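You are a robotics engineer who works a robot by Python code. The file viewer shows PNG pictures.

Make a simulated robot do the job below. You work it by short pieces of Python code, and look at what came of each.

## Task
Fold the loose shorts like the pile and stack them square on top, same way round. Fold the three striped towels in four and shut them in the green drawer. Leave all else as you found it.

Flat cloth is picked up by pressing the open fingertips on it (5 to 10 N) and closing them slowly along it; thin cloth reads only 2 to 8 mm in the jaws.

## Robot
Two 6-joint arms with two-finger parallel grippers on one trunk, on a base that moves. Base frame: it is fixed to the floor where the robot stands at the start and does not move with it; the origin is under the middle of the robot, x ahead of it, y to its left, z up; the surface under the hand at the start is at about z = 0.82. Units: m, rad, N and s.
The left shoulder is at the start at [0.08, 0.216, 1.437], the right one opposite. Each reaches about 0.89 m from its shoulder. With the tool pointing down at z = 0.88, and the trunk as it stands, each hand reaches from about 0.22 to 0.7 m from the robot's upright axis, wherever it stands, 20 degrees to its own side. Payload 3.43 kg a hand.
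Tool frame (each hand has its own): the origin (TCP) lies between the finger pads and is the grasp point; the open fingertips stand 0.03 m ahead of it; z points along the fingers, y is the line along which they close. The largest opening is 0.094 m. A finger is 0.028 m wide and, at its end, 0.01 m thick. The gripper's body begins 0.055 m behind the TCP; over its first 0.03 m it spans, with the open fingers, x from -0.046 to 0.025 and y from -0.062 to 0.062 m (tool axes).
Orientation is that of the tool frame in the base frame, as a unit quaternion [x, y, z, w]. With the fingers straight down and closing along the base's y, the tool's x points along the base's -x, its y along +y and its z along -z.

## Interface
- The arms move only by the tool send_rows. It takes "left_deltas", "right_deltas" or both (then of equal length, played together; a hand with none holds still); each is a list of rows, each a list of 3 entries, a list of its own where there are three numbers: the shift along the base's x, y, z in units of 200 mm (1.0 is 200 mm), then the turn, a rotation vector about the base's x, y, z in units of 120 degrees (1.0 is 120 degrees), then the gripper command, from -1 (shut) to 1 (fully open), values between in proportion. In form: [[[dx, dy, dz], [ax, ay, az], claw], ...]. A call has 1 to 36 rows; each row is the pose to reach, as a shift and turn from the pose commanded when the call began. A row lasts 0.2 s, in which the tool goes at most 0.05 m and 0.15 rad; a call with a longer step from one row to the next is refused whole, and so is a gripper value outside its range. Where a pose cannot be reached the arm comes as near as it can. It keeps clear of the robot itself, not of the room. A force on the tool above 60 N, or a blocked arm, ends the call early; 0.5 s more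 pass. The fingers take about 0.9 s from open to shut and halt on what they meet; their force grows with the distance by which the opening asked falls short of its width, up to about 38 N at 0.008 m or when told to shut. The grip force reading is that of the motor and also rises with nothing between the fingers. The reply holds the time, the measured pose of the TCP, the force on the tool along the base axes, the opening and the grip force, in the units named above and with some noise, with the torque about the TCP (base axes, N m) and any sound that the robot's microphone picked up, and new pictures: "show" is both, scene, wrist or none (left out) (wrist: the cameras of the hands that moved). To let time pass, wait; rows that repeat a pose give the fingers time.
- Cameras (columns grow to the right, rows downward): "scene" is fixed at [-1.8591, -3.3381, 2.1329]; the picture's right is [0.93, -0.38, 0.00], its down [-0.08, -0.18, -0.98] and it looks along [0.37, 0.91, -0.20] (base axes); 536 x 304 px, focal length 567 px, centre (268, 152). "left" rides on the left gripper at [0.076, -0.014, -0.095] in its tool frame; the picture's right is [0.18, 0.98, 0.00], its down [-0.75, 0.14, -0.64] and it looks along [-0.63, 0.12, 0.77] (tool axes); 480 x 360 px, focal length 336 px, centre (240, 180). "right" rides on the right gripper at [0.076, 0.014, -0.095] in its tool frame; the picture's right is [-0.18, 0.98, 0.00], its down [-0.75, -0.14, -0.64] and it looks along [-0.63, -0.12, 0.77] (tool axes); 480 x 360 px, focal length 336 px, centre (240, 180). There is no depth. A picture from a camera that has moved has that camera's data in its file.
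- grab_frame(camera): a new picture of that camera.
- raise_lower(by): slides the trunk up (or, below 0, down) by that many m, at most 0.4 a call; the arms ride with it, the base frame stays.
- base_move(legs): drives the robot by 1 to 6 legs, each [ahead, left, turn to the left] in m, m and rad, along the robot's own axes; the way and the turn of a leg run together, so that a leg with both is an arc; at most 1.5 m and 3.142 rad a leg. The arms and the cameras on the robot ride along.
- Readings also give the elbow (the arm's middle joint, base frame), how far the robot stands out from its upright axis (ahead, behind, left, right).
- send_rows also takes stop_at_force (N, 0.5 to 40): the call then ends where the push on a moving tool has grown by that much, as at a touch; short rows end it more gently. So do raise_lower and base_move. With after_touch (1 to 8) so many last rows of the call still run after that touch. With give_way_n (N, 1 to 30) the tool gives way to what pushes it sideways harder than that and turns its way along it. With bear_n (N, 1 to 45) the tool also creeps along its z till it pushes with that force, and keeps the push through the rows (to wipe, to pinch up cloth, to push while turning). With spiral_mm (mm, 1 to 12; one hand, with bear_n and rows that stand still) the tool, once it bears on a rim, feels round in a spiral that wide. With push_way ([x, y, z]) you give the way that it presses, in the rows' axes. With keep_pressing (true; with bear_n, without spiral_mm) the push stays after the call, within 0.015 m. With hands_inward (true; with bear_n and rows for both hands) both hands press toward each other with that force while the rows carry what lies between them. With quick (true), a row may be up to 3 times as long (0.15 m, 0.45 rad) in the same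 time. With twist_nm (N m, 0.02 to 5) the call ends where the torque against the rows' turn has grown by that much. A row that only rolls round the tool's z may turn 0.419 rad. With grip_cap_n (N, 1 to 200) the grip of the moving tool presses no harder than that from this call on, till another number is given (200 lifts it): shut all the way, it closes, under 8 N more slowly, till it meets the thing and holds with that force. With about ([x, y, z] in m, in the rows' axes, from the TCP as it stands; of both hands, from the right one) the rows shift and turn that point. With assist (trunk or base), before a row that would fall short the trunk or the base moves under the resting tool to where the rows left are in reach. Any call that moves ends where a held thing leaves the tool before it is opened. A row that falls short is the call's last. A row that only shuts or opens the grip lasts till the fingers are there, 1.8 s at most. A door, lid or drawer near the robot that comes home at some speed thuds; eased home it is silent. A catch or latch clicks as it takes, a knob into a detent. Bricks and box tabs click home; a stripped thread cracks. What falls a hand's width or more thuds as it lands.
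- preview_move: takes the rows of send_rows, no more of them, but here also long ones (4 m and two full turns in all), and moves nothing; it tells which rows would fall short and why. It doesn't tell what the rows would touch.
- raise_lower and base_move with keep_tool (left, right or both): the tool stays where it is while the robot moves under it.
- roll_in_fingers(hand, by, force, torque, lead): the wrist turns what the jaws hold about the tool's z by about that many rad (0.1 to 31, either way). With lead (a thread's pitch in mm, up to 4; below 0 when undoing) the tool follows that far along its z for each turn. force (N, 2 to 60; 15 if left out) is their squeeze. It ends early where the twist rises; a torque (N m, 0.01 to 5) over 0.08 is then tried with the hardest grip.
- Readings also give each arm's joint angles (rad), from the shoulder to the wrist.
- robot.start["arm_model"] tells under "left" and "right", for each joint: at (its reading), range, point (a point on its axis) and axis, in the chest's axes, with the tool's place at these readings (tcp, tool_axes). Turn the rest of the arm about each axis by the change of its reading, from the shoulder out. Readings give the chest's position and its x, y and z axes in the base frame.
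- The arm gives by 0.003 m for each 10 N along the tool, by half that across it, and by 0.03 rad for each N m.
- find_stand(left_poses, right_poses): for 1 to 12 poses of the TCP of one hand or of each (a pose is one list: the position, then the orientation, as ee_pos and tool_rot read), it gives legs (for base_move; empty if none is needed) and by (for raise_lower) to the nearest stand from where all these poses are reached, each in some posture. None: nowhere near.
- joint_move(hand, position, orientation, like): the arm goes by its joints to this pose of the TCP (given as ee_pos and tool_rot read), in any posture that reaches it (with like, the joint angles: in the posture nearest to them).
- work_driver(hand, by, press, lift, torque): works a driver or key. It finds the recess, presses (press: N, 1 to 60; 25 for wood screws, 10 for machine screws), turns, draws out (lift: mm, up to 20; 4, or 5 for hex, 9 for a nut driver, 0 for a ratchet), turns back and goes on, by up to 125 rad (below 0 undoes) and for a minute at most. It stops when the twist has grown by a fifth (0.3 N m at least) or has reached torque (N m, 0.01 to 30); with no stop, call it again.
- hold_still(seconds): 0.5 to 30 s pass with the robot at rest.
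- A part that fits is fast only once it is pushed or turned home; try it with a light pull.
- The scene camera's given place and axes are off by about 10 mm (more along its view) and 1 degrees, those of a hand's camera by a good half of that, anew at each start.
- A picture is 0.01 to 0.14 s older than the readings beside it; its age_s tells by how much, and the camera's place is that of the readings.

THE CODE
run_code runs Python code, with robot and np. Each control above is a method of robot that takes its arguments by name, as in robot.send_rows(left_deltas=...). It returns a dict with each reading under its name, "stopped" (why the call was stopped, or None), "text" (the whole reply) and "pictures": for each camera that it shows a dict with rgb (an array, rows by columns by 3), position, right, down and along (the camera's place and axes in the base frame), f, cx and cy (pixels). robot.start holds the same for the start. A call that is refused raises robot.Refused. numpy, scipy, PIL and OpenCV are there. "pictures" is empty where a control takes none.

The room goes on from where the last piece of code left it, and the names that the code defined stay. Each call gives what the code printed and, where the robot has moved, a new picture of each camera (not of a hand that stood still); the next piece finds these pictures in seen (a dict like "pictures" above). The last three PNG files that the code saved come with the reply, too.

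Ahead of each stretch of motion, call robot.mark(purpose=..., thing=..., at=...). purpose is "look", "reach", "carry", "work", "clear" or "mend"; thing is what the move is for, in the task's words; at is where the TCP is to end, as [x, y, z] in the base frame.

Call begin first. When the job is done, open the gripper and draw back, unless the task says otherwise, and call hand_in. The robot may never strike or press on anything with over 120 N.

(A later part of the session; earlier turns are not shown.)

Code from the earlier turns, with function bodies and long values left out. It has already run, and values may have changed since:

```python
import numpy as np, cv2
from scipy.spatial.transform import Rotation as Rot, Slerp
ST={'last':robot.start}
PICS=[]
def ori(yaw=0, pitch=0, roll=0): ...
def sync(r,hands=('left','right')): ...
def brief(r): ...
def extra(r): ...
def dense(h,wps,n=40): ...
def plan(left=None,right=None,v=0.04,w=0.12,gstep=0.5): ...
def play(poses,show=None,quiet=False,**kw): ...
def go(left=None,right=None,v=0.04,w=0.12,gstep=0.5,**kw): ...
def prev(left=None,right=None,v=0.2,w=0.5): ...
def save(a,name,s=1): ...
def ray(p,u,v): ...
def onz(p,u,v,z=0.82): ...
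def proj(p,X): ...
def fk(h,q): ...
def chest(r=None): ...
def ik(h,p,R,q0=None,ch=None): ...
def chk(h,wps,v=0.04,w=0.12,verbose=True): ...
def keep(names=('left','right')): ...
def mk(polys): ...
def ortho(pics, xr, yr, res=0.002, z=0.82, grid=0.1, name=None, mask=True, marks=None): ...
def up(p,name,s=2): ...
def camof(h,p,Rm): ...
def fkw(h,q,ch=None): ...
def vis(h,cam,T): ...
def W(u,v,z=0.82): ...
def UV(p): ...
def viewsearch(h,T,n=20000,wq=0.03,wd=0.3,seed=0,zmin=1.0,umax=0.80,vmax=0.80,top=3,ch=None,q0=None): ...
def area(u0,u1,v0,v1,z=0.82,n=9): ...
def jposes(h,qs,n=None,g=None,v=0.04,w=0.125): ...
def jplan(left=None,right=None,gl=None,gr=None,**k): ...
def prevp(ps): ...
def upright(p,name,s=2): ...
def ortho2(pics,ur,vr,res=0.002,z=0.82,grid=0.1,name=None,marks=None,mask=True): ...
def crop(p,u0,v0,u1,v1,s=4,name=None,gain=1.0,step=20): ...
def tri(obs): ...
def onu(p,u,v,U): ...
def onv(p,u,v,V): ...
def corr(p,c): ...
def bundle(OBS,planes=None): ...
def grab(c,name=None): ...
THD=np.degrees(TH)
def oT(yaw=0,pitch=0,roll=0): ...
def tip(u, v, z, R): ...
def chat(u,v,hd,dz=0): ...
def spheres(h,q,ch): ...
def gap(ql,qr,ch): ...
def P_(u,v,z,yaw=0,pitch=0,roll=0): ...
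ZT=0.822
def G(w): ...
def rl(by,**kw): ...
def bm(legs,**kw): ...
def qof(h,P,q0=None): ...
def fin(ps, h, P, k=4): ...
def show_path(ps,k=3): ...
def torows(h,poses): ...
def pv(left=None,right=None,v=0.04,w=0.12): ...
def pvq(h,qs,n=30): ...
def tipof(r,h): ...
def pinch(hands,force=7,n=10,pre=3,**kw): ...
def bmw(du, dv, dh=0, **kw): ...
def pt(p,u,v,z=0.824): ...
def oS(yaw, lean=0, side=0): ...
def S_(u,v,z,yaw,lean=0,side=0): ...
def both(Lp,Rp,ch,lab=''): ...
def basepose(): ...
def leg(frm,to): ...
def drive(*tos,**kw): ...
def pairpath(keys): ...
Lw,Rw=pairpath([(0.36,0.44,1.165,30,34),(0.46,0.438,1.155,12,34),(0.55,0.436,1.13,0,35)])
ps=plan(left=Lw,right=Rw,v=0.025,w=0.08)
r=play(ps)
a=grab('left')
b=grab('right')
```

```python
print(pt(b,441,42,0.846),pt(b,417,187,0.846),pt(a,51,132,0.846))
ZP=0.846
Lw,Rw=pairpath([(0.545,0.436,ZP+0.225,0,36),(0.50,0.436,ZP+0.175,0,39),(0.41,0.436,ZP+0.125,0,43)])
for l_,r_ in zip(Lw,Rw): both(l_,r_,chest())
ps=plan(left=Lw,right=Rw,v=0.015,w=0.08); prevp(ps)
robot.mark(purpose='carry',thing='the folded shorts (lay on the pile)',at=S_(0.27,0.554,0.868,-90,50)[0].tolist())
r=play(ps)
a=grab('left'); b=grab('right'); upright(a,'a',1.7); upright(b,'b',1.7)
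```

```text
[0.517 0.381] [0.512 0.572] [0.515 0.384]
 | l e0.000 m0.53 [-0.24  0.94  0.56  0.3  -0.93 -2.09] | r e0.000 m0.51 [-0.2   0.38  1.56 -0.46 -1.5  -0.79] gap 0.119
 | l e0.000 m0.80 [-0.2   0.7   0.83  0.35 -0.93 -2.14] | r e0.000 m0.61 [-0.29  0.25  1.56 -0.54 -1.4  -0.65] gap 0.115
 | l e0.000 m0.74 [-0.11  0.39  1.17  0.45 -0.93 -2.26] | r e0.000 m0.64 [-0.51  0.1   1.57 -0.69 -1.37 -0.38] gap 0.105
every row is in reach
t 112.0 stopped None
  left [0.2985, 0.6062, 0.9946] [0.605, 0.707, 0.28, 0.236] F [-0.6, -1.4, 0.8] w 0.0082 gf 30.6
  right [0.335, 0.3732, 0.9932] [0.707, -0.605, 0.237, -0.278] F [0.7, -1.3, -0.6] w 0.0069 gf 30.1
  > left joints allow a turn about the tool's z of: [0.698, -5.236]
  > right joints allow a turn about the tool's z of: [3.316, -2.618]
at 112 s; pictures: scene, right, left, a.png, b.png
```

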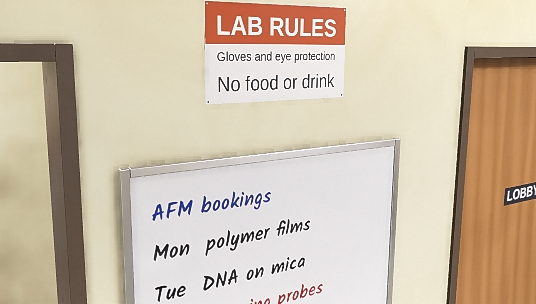

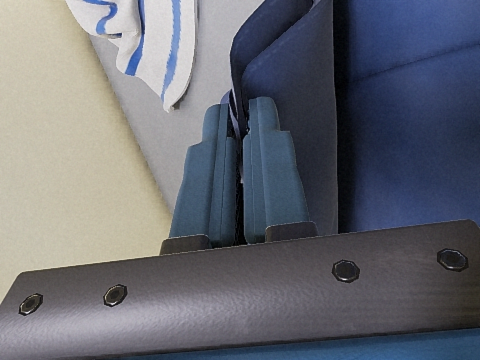

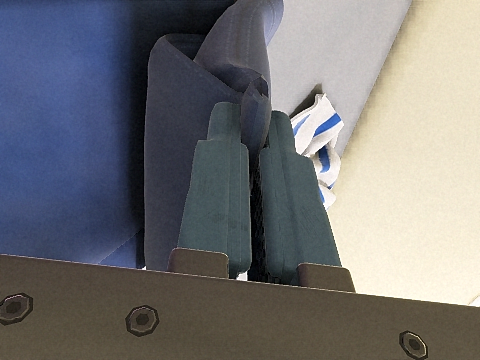

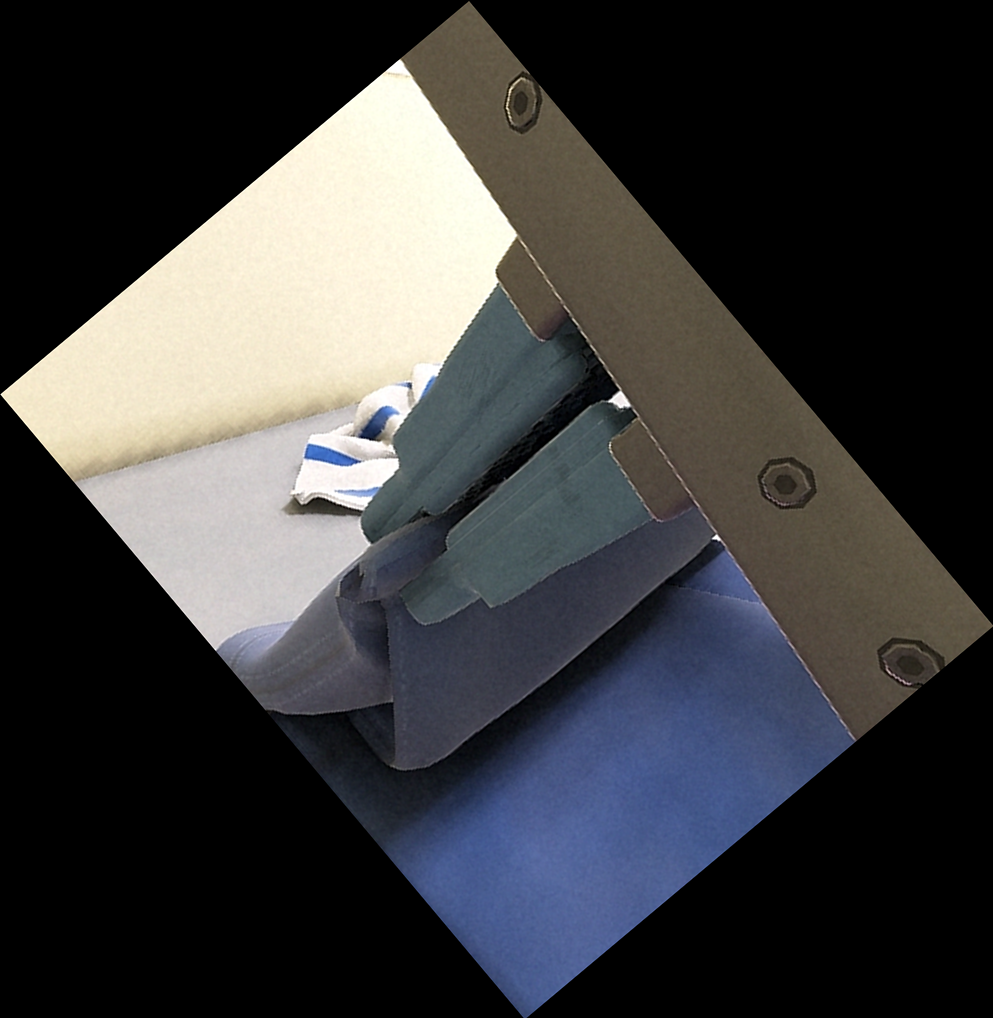

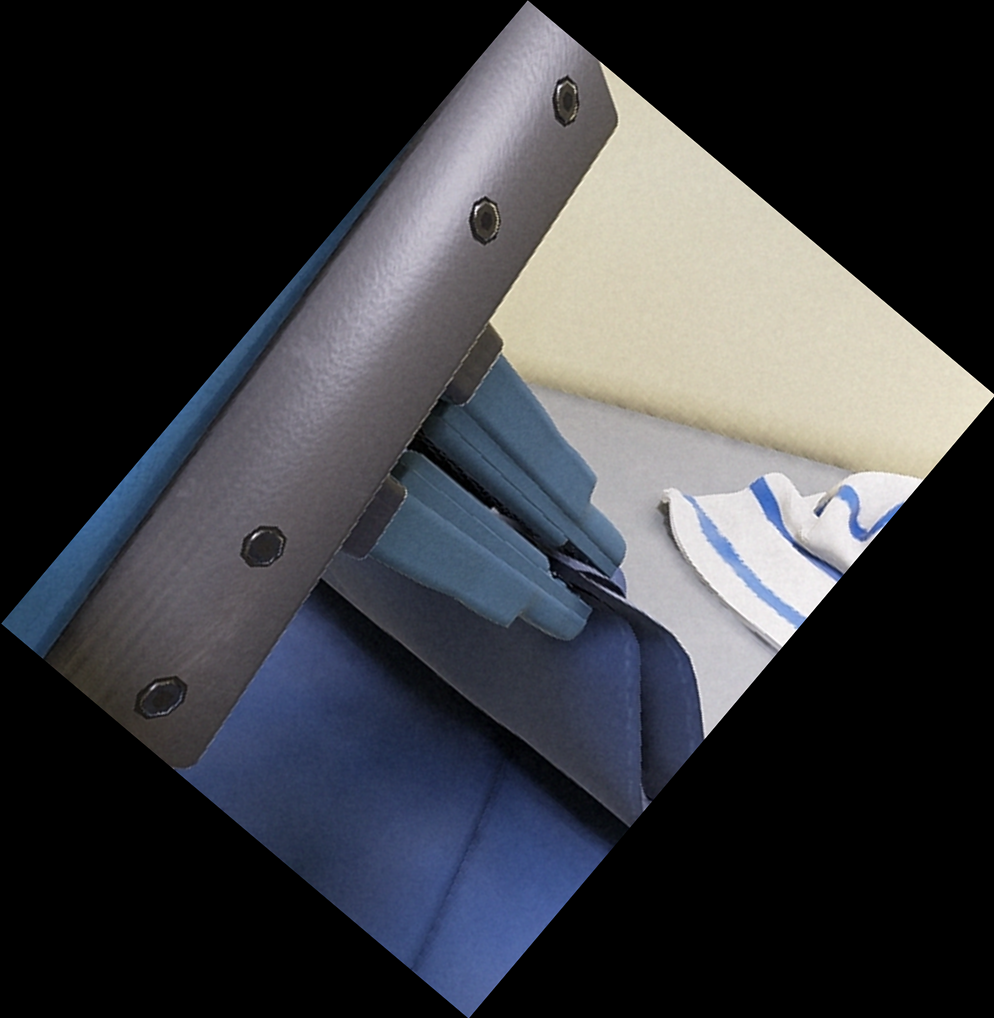

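```python
Lw,Rw=pairpath([(0.335,0.436,ZP+0.07,0,47),(0.272,0.436,ZP+0.024,0,50)])
for l_,r_ in zip(Lw,Rw): both(l_,r_,chest())
ps=plan(left=Lw,right=Rw,v=0.013,w=0.08); prevp(ps)
r=play(ps)
print(tipof(r,'left'),tipof(r,'right'))
a=grab('left'); b=grab('right'); upright(a,'a',1.7); upright(b,'b',1.7)
```

```text
| l e0.000 m0.49 [-0.    0.2   1.23  0.64 -0.83 -2.51] | r e0.000 m0.65 [-0.72  0.05  1.42 -0.82 -1.35 -0.06] gap 0.092
 | l e0.000 m0.19 [ 0.12  0.09  1.19  0.86 -0.77 -2.81] | r e0.000 m0.63 [-0.92  0.08  1.21 -0.89 -1.38  0.22] gap 0.080
every row is in reach
t 115.8 stopped None
  left [0.1593, 0.5838, 0.8904] [0.587, 0.691, 0.321, 0.273] F [-0.9, -1.9, 1.2] w 0.0082 gf 29.7
  right [0.1962, 0.3507, 0.8895] [0.688, -0.588, 0.275, -0.324] F [1.6, -1.9, 0.4] w 0.0069 gf 30.4
  > left joints allow a turn about the tool's z of: [0.175, -5.76]
  > right joints allow a turn about the tool's z of: [2.793, -3.142]
[0.2722 0.5515 0.8711] [0.2721 0.3155 0.8703]
at 116 s; pictures: scene, right, left, a.png, b.png
```

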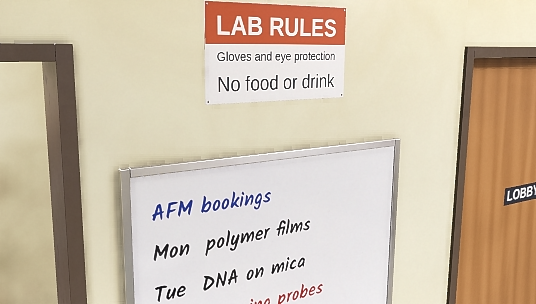

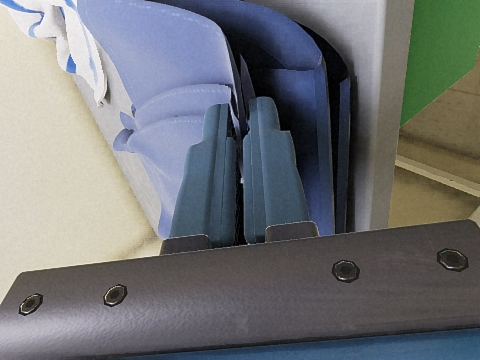

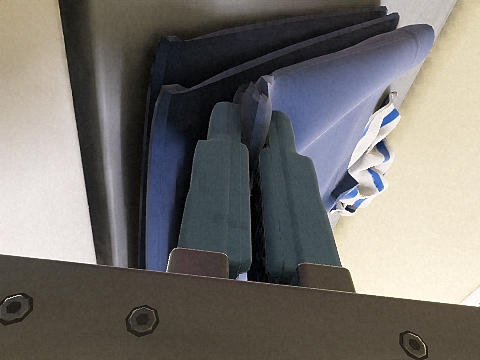

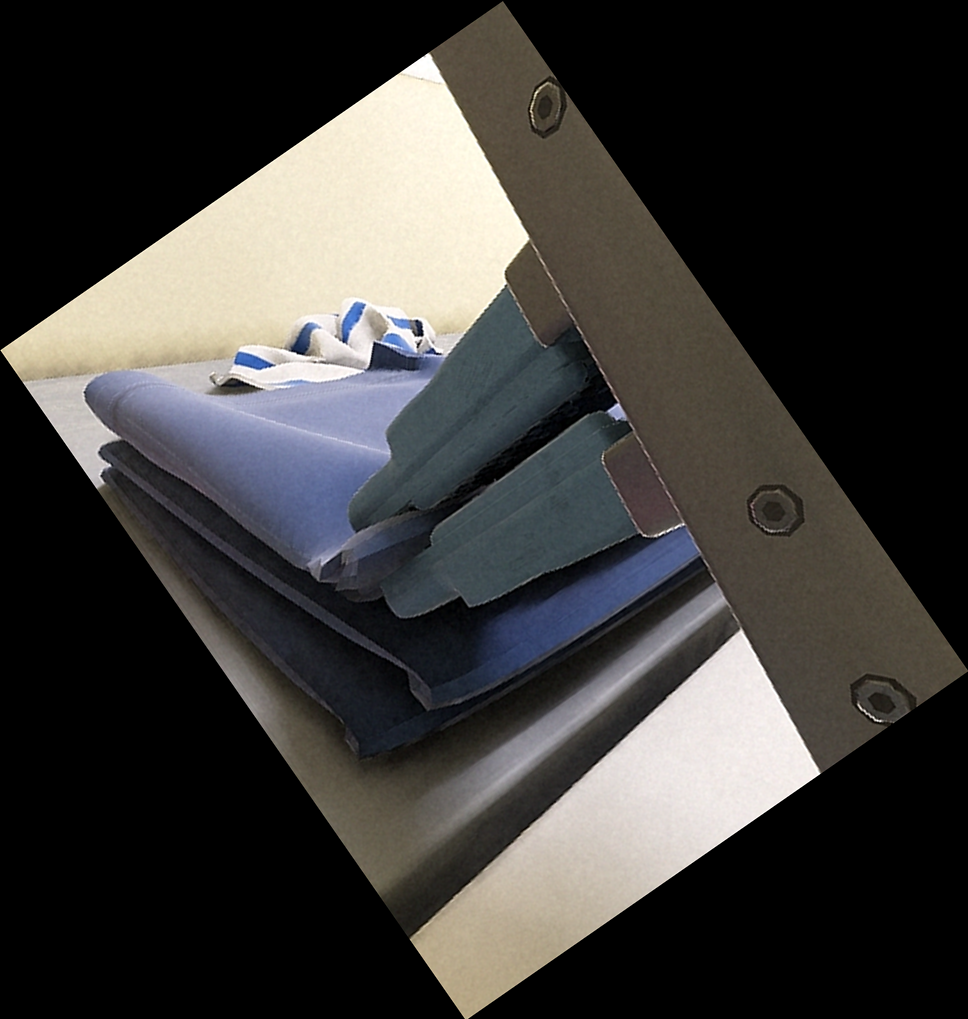

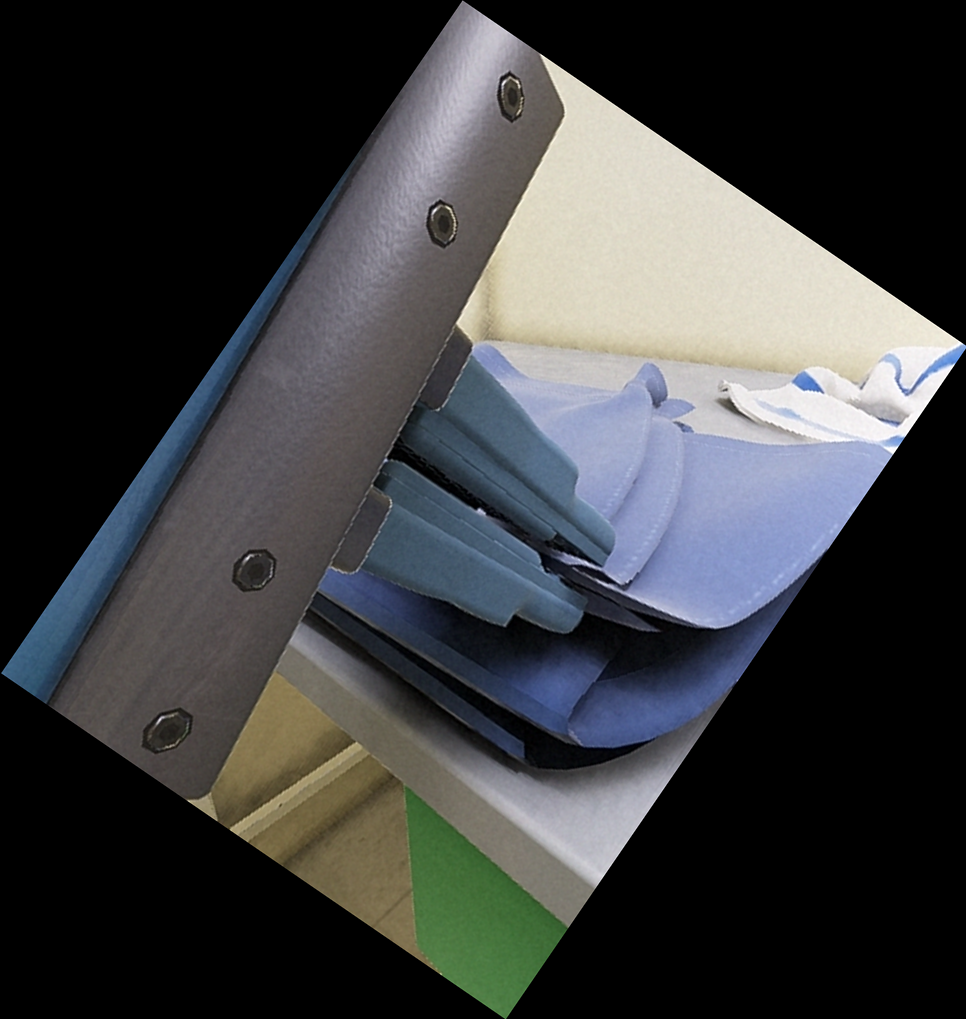

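```python
print('pile front-left top',pt(a,162,87,0.846),'pile waist',pt(a,398,14,0.846),'mine waist',pt(a,430,25,0.862),pt(a,430,25,0.87),'mine near crease',pt(a,268,78,0.868))
print('pile front-right',pt(b,322,68,0.846))
tri([(a['i'],162,87),(12,162,232)]); tri([(a['i'],398,14),(12,185,74.5)])
crop(a,130,0,450,200,3,'a',1.6)
```

```text
pile front-left top [0.25  0.567] pile waist [0.507 0.575] mine waist [0.573 0.565] [0.53  0.572] mine near crease [0.285 0.572]
pile front-right [0.248 0.292]
uvz [0.2471 0.5679 0.8484] [[-1.1, 1.1], [-0.1, -0.3]]
uvz [0.5111 0.5744 0.8449] [[0.0, 0.0], [0.0, 0.0]]
at 116 s; pictures: a.png
```

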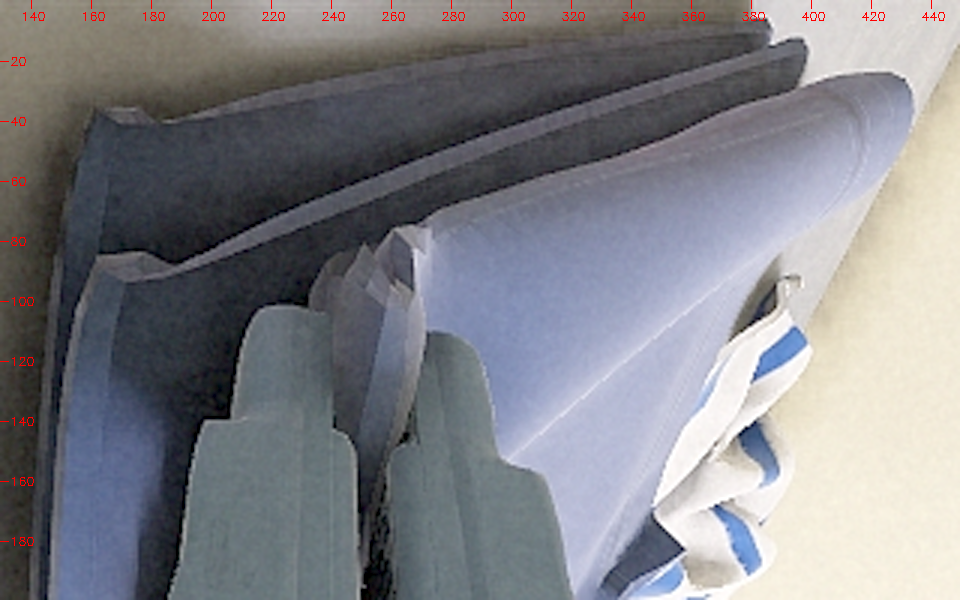

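```python
robot.mark(purpose='clear',thing='the folded shorts',at=S_(0.21,0.554,0.88,-90,50)[0].tolist())
Lw,Rw=pairpath([(0.273,0.436,ZP+0.027,0,50)])
r=go(left=[Lw[0]+(G(0.032),),Lw[0],Lw[0]],right=[Rw[0]+(G(0.032),),Rw[0],Rw[0]],gstep=0.25,quiet=True)
r=bmw(-0.06,-0.0)
a=grab('left'); b=grab('right'); upright(a,'a',1.7); upright(b,'b',1.7)
```

```text
t 119.4 stopped None
  left [0.097, 0.5745, 0.8944] [0.589, 0.688, 0.324, 0.274] F [-1.6, 1.8, 1.7] w 0.0321 gf 0.1
  right [0.1346, 0.3413, 0.894] [0.689, -0.588, 0.275, -0.324] F [0.4, -3.4, 0.7] w 0.0319 gf 0.1
base [-0.1758, 0.0555, 0.806] chest [-0.1812, 0.0557, 1.5051]
at 119 s; pictures: scene, right, left, a.png, b.png
```

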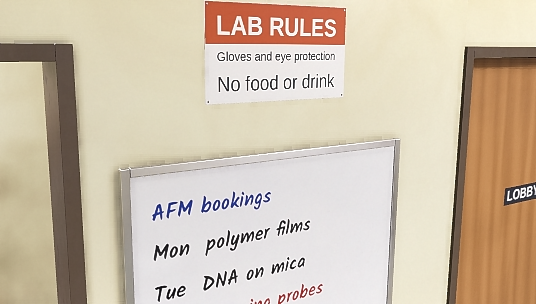

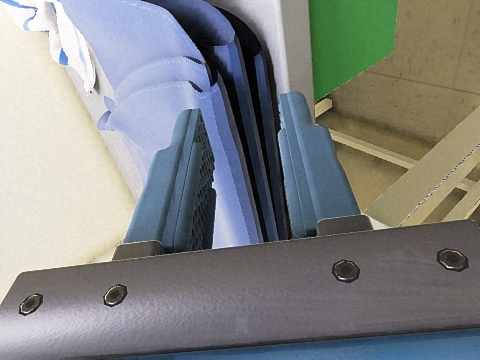

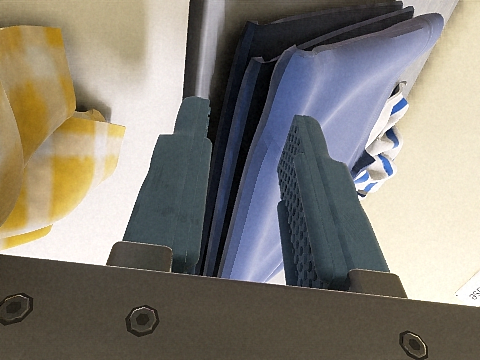

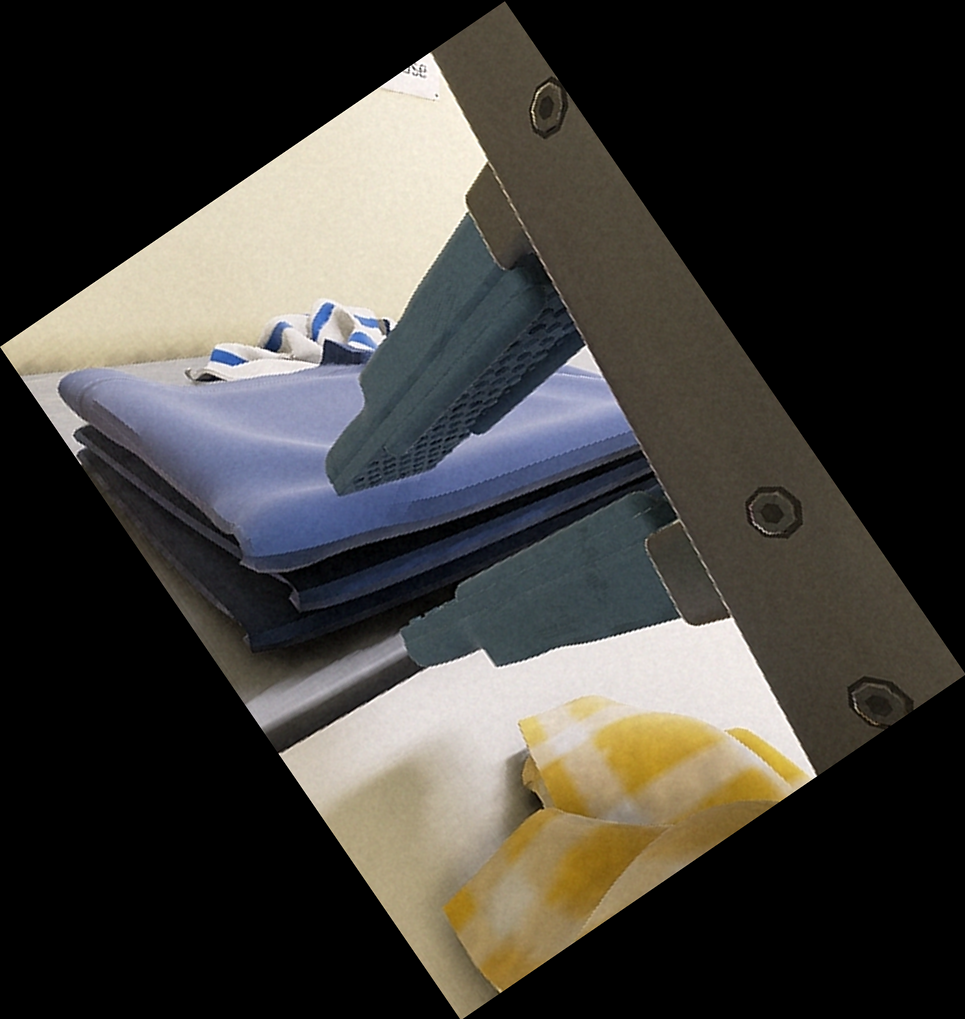

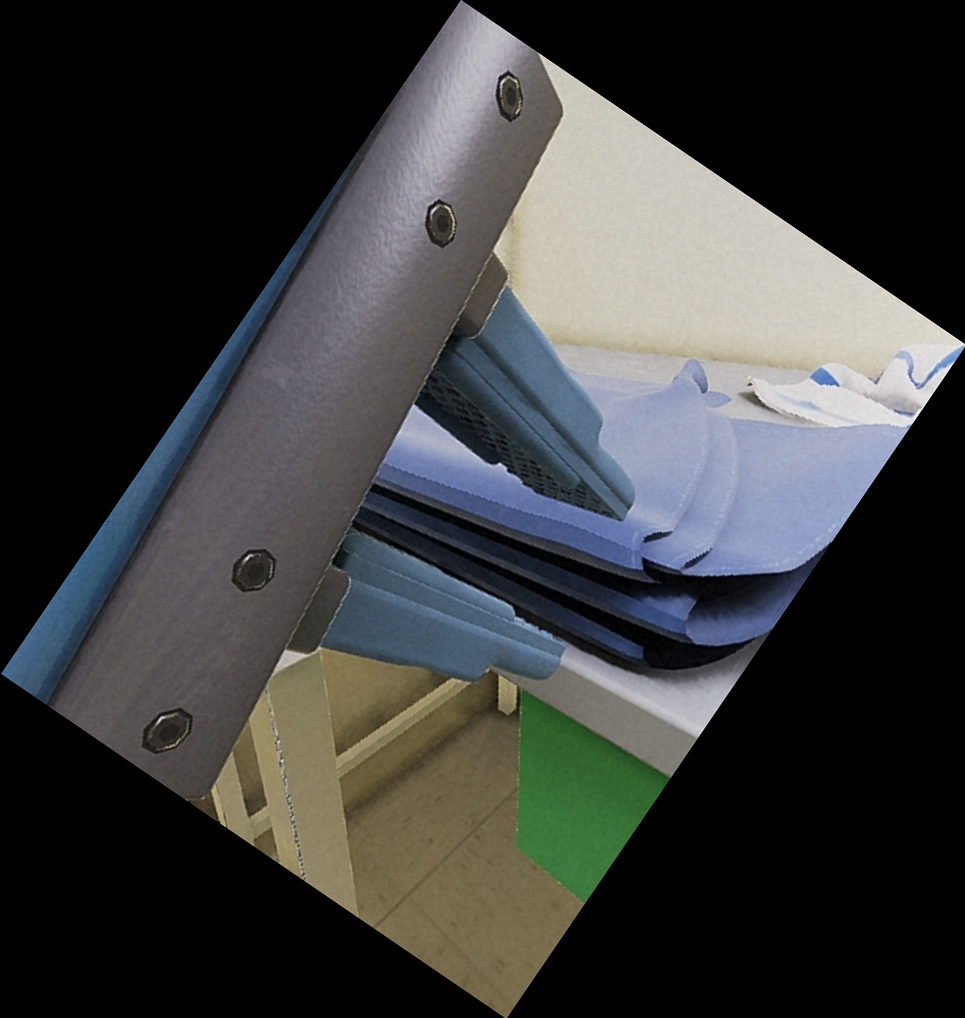

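```python
print(basepose(),ST['last']['left_joint angles'],ST['last']['right_joint angles'])
qsL=viewsearch('left',area(-0.75,-0.1,0.47,0.9),n=16000,top=6,wq=0.02,wd=0.5,vmax=0.76,umax=0.7,zmin=1.02)
qsR=viewsearch('right',area(0.22,0.55,0.25,0.6,z=0.86),n=16000,top=6,wq=0.03,wd=0.7,vmax=0.72,umax=0.7)
```

```text
[-0.17016834  0.08353841 37.05011875] [0.108, 0.08, 0.0, 1.216, 0.841, -0.778, -2.791] [-0.915, 0.065, 0.0, 1.232, -0.895, -1.388, 0.208]
0.41 cover 0.90 q [-0.26 -0.44  0.    2.5  -1.2  -1.89 -2.87] tcp [-0.24  0.5   1.19] cam [-0.17  0.48  1.28] along [-0.62  0.1  -0.78]
0.40 cover 0.91 q [ 0.01  0.28  0.    1.66 -1.14 -1.94 -2.93] tcp [-0.13  0.68  1.15] cam [-0.05  0.7   1.23] along [-0.68 -0.21 -0.71]
0.31 cover 0.88 q [ 0.33  0.14  0.    2.26 -0.85 -1.94  2.72] tcp [-0.25  0.66  1.22] cam [-0.18  0.68  1.32] along [-0.59 -0.19 -0.78]
0.29 cover 0.88 q [ 0.3   0.23  0.    2.1  -0.82 -1.93  2.67] tcp [-0.22  0.7   1.21] cam [-0.14  0.72  1.3 ] along [-0.65 -0.2  -0.74]
0.29 cover 0.79 q [ 1.78 -1.09  0.    2.5   0.93 -0.62  1.63] tcp [-0.36  0.43  1.12] cam [-0.33  0.39  1.23] along [-0.28  0.29 -0.92]
0.27 cover 0.74 q [-0.39 -0.93  0.    2.49 -1.08 -1.62 -2.  ] tcp [-0.32  0.44  1.12] cam [-0.28  0.41  1.23] along [-0.33  0.26 -0.91]
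0.43 cover 0.99 q [-0.62 -0.17  0.    2.36 -0.44 -1.93 -0.56] tcp [0.16 0.25 1.12] cam [0.12 0.16 1.19] along [ 0.3   0.75 -0.59]
0.40 cover 0.99 q [-0.2   0.94  0.    1.28  0.31 -1.94  2.45] tcp [0.33 0.54 1.3 ] cam [0.33 0.57 1.41] along [-0.03 -0.31 -0.95]
0.39 cover 1.00 q [-0.48  1.27  0.    0.62 -0.51 -1.85 -2.28] tcp [0.31 0.58 1.32] cam [0.34 0.6  1.44] along [-0.22 -0.17 -0.96]
0.39 cover 0.99 q [-0.99  0.37  0.    1.85 -0.55 -1.76  2.51] tcp [0.02 0.49 1.19] cam [-0.06  0.51  1.28] along [ 0.64 -0.19 -0.75]
0.39 cover 0.91 q [-0.87 -0.09  0.    2.1  -0.71 -1.94 -0.43] tcp [0.12 0.28 1.08] cam [0.07 0.2  1.16] along [ 0.43  0.67 -0.6 ]
0.37 cover 1.00 q [ 0.05  1.11  0.    0.9   0.59 -1.88  2.26] tcp [0.43 0.49 1.31] cam [0.46 0.52 1.43] along [-0.22 -0.24 -0.95]
at 119 s; pictures: none, as the robot has not moved
```

```python
HR=S_(0.33,0.33,1.04,55,3,3); o=both(None,HR,chest())
ps=jplan(left=[[0.1,-0.05,0,1.85,0.55,-1.15,-2.8],[0.01,0.28,0,1.68,-1.14,-1.92,-2.9]],right=[[-0.88,0.05,0,1.6,-0.8,-1.6,0.1],o['right']],gl=1,gr=1); show_path(ps,2); prevp(ps)
```

```text
| r e0.000 m0.09 [-0.24  0.35  1.64 -0.   -1.92 -0.08]
left 19 [[0.21, 0.55, 0.91], [0.2, 0.54, 0.99], [0.18, 0.55, 1.01], [0.15, 0.58, 0.99], [0.12, 0.62, 0.99], [0.09, 0.65, 0.99], [0.06, 0.68, 1.02], [0.02, 0.7, 1.05], [-0.01, 0.71, 1.09], [-0.04, 0.71, 1.14]]
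right 19 [[0.21, 0.32, 0.89], [0.21, 0.33, 0.93], [0.21, 0.33, 0.97], [0.22, 0.33, 0.97], [0.24, 0.33, 0.97], [0.25, 0.33, 0.98], [0.27, 0.33, 0.99], [0.29, 0.33, 1.0], [0.31, 0.33, 1.02], [0.33, 0.33, 1.04]]
every row is in reach
at 119 s; pictures: scene
```

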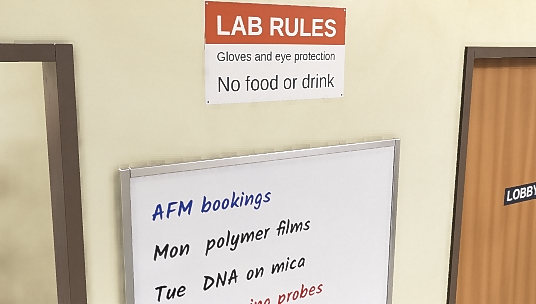

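```python
robot.mark(purpose='clear',thing='the folded shorts, then view the stack and the third striped towel',at=HR[0].tolist())
r=play(ps)
a=grab('left'); b=grab('right'); upright(a,'a',2)
ortho2([b],(0.15,0.7),(0.15,0.75),res=0.0007,z=0.856,grid=0.05,name='b',mask=False);
ortho2([a,6,8,13],(-0.95,0.3),(0.35,1.0),res=0.001,z=0.83,grid=0.05,name='c');
```

```text
t 124.4 stopped None
  left [-0.1238, 0.6805, 1.1512] [0.628, 0.594, -0.127, -0.487] F [-2.6, 3.9, 2.1] w 0.0935 gf 0.1
  right [0.2755, 0.376, 1.0683] [-0.532, 0.846, 0.015, 0.032] F [0.5, -2.1, -0.2] w 0.0941 gf 0.0
  > left joints allow a turn about the tool's z of: [0.0, -5.76]
  > right joints allow a turn about the tool's z of: [2.967, -2.793]
at 124 s; pictures: scene, right, left, a.png, b.png, c.png
```

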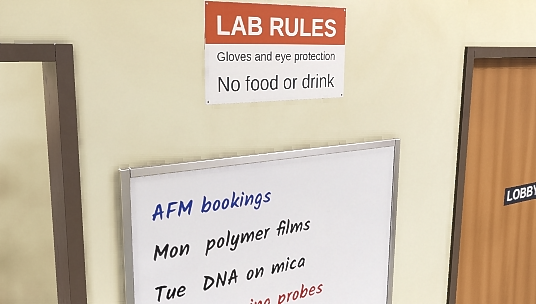

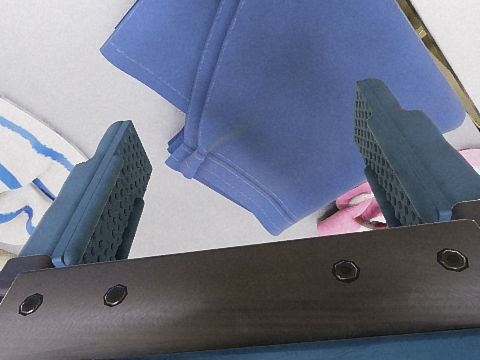

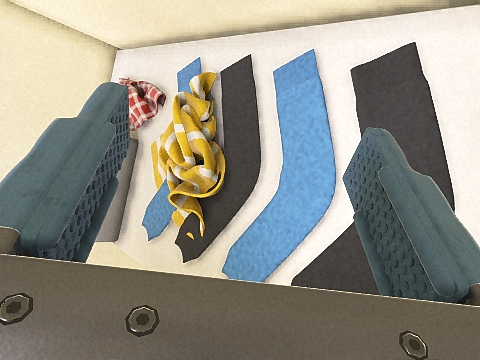

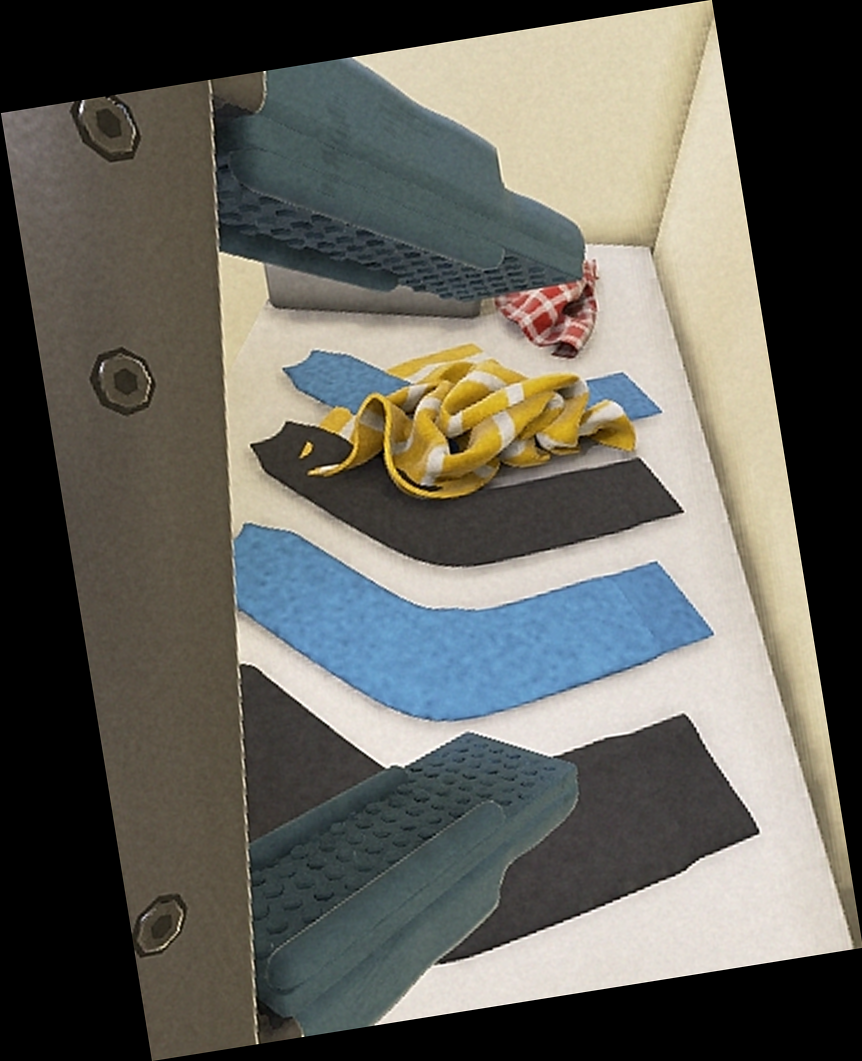

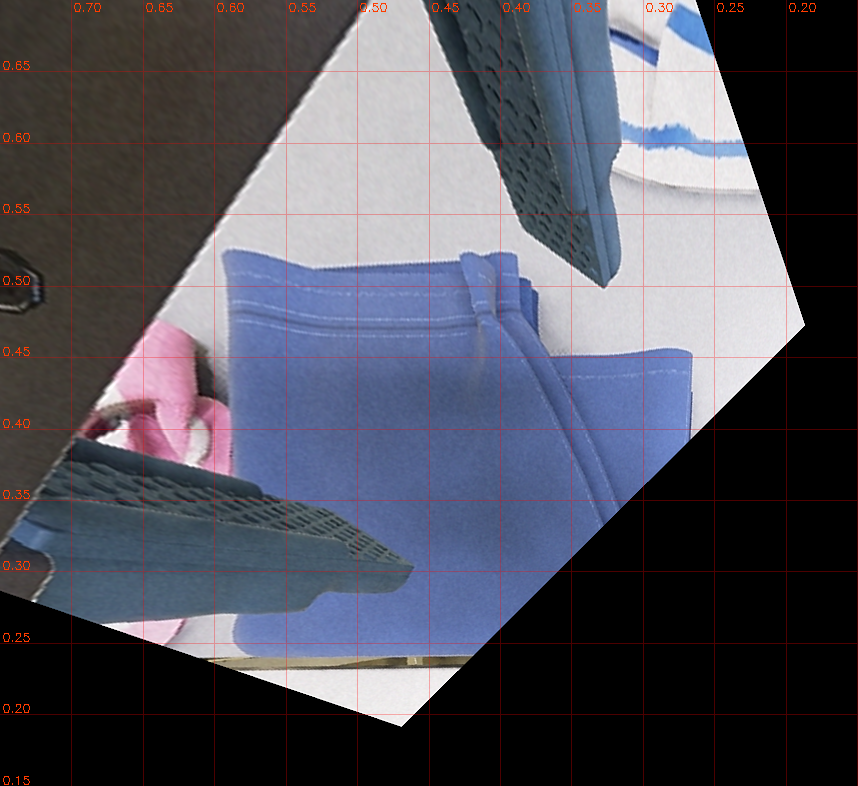

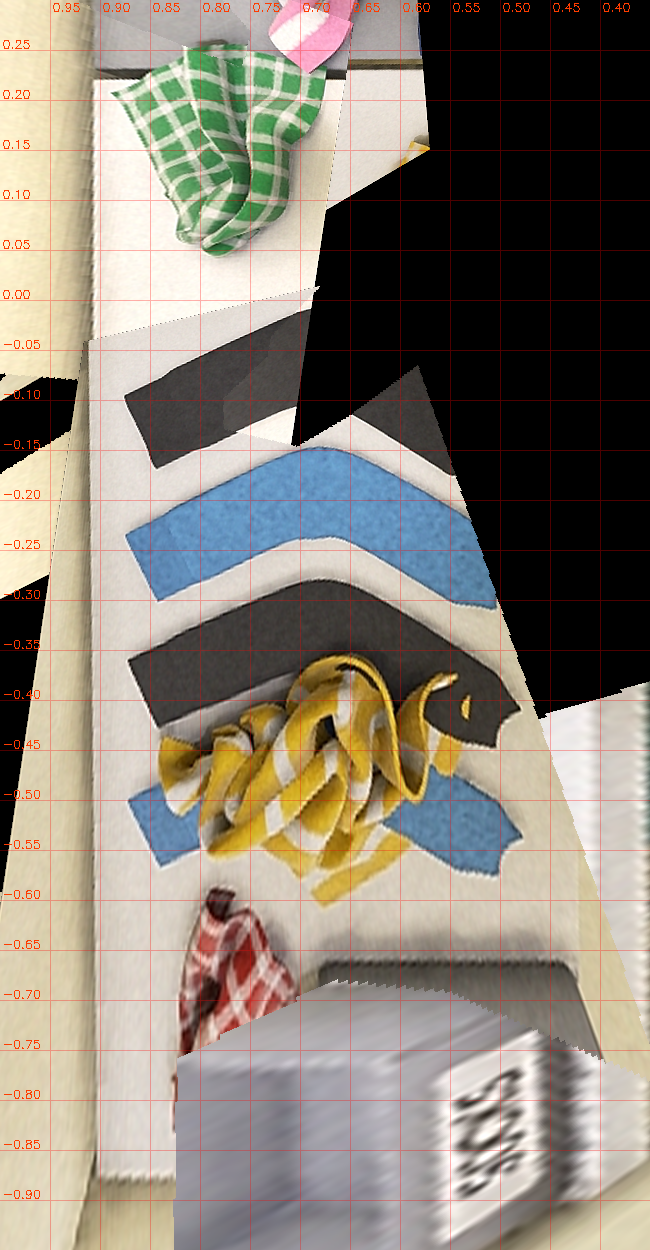

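```python
bb=b
crop(b,150,110,260,200,6,'c',1.3,10)
robot.mark(purpose='reach',thing='the folded shorts (waistband tip) and the pink striped towel',at=S_(0.50,0.45,0.90,0)[0].tolist())
r=drive((-0.09,0.085,37))
HL=S_(0.25,0.68,1.03,15,5,5); HR=S_(0.47,0.40,0.97,0,10,0)
o=both(HL,HR,chest())
ps=jplan(left=[o['left']],right=[o['right']],gl=1,gr=G(0.01)); fin(ps,'left',HL); fin(ps,'right',HR); show_path(ps,2); prevp(ps)
```

```text
t 126.3 stopped None
  left [-0.0493, 0.6941, 1.1506] [0.627, 0.594, -0.128, -0.487] F [-2.8, 3.7, 2.4] w 0.0935 gf 0.1
  right [0.3496, 0.3897, 1.0672] [-0.532, 0.846, 0.015, 0.031] F [0.2, -0.9, 0.5] w 0.0941 gf 0.1
base [-0.1006, 0.0731, 0.801] chest [-0.1, 0.0698, 1.5051]
base uvh [-0.088  0.085 37.103]
 | l e0.000 m0.26 [ 0.1   0.51  1.36 -0.   -1.74 -0.48] | r e0.000 m0.48 [-0.29  0.57  1.06 -0.14 -1.53  0.93] gap 0.204
left 20 [[0.05, 0.71, 1.13], [0.07, 0.72, 1.11], [0.09, 0.72, 1.09], [0.11, 0.72, 1.07], [0.13, 0.72, 1.06], [0.16, 0.71, 1.05], [0.18, 0.71, 1.04], [0.2, 0.7, 1.03], [0.22, 0.69, 1.03], [0.24, 0.68, 1.03]]
right 20 [[0.41, 0.34, 1.03], [0.42, 0.34, 1.03], [0.43, 0.35, 1.02], [0.43, 0.36, 1.01], [0.44, 0.37, 1.01], [0.45, 0.37, 1.0], [0.45, 0.38, 0.99], [0.46, 0.39, 0.99], [0.46, 0.39, 0.98], [0.47, 0.4, 0.97]]
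every row is in reach
at 126 s; pictures: scene, right, left, c.png
```

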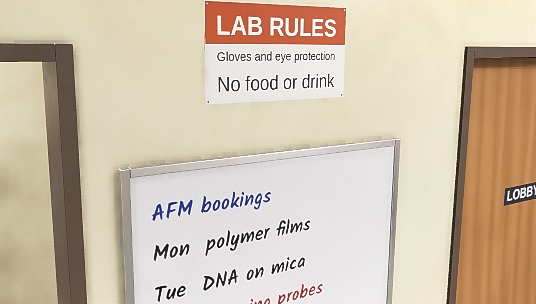

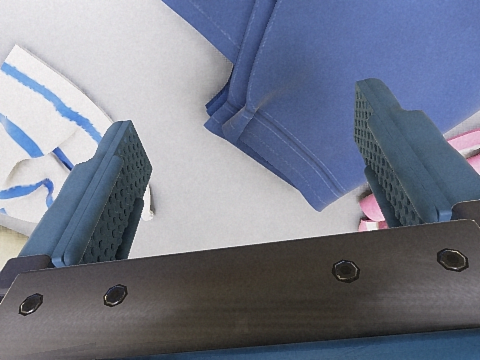

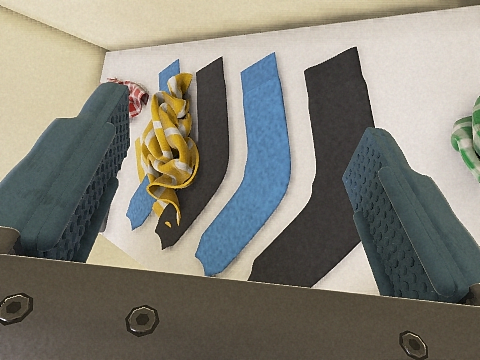

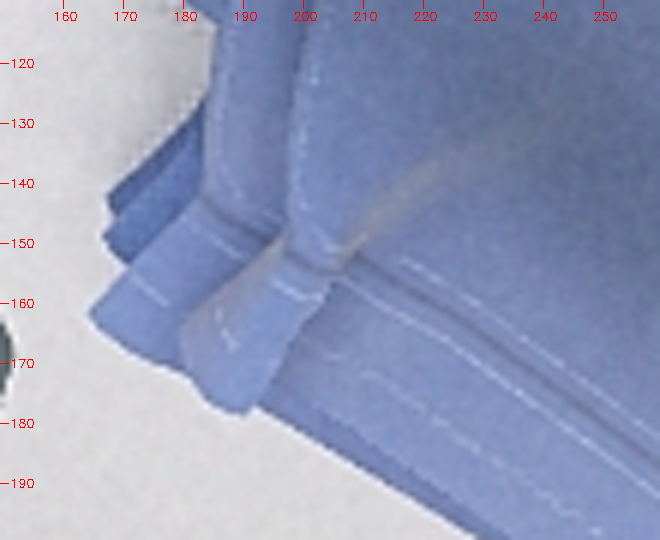

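```python
b1=grab('right'); grab('left')
r=play(ps)
a=grab('left'); b=grab('right'); up(a,'a',2); save(b['rgb'],'b',2); crop(b1,190,80,290,160,6,'c',1.3,10); print(bb['i'],b1['i'],b['i'],a['i'])
```

```text
t 131.3 stopped None
  left [0.1363, 0.7072, 1.0598] [-0.212, 0.975, 0.043, 0.044] F [-1.9, -0.5, 1.3] w 0.0935 gf 0.1
  right [0.3953, 0.4678, 1.0005] [-0.08, 0.993, 0.004, 0.088] F [-0.6, -2.2, -0.2] w 0.0101 gf 0.1
  > left joints allow a turn about the tool's z of: [2.443, -3.491]
  > right joints allow a turn about the tool's z of: [1.92, -3.84]
56 57 60 59
at 131 s; pictures: scene, right, left, a.png, b.png, c.png
```

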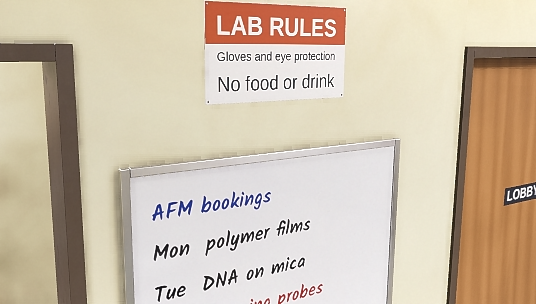

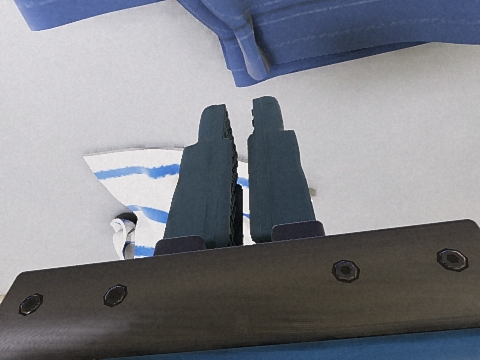

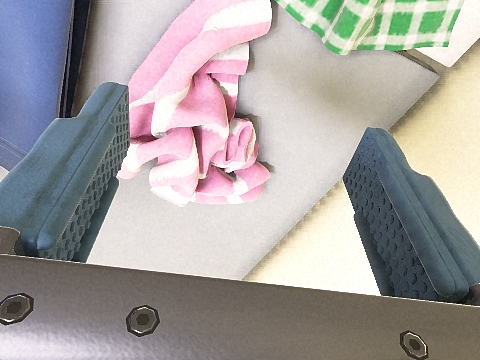

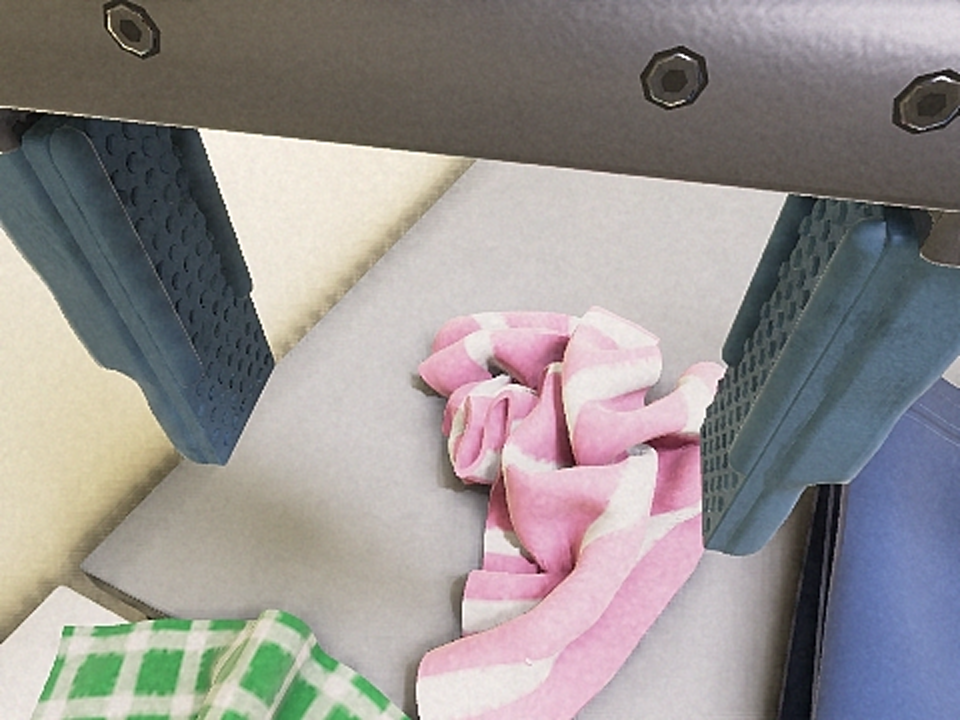

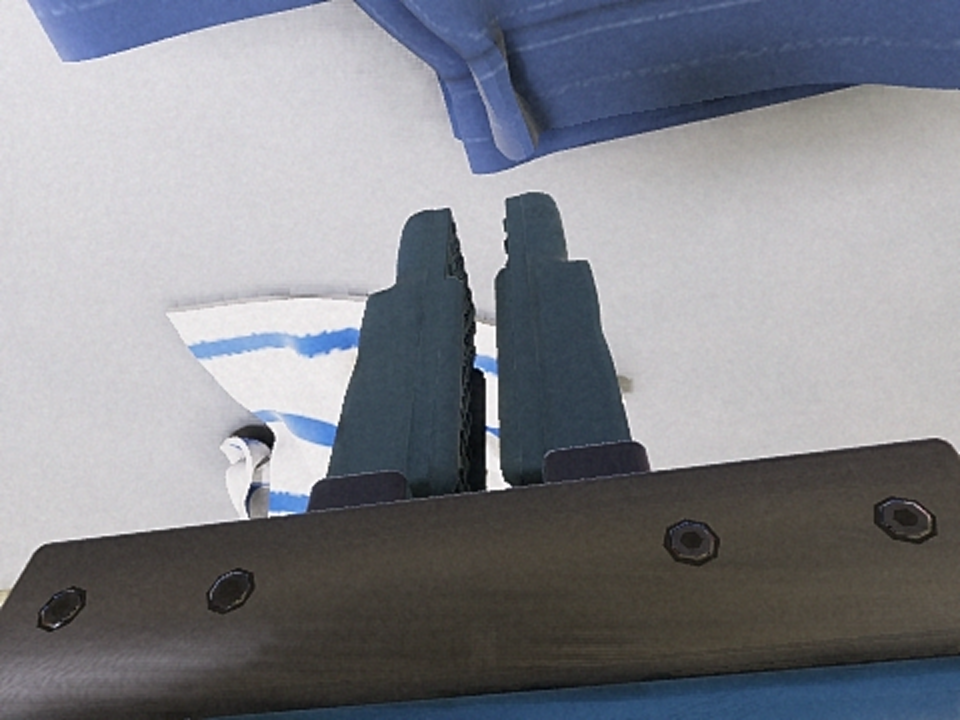

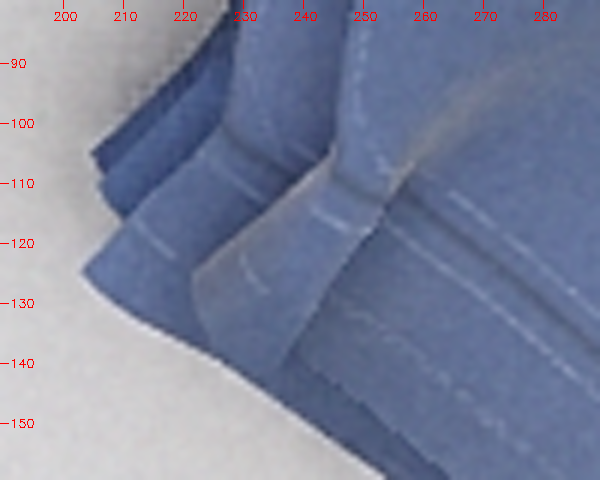

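```python
tri([(56,189,178.5),(57,235,141.5),(60,260,80)])
tri([(56,164.5,162),(57,203,124.5),(60,236,86)])
tri([(56,230,194),(57,280,154),(60,300,59)])
crop(8,130,0,480,150,3,'a',1.0); crop(6,0,0,200,150,5,'b',1.0); crop(12,80,40,200,240,5,'c',1.0)
```

```text
uvz [0.4948 0.4089 0.8928] [[-0.7, 1.8], [-0.9, -0.0], [-0.1, -4.1]]
uvz [0.5226 0.3888 0.8559] [[-0.7, 0.3], [0.1, 0.4], [-0.0, -1.5]]
uvz [0.4583 0.4314 0.9279] [[-5.2, 3.0], [0.2, 2.2], [0.8, -15.4]]
at 131 s; pictures: a.png, b.png, c.png
```

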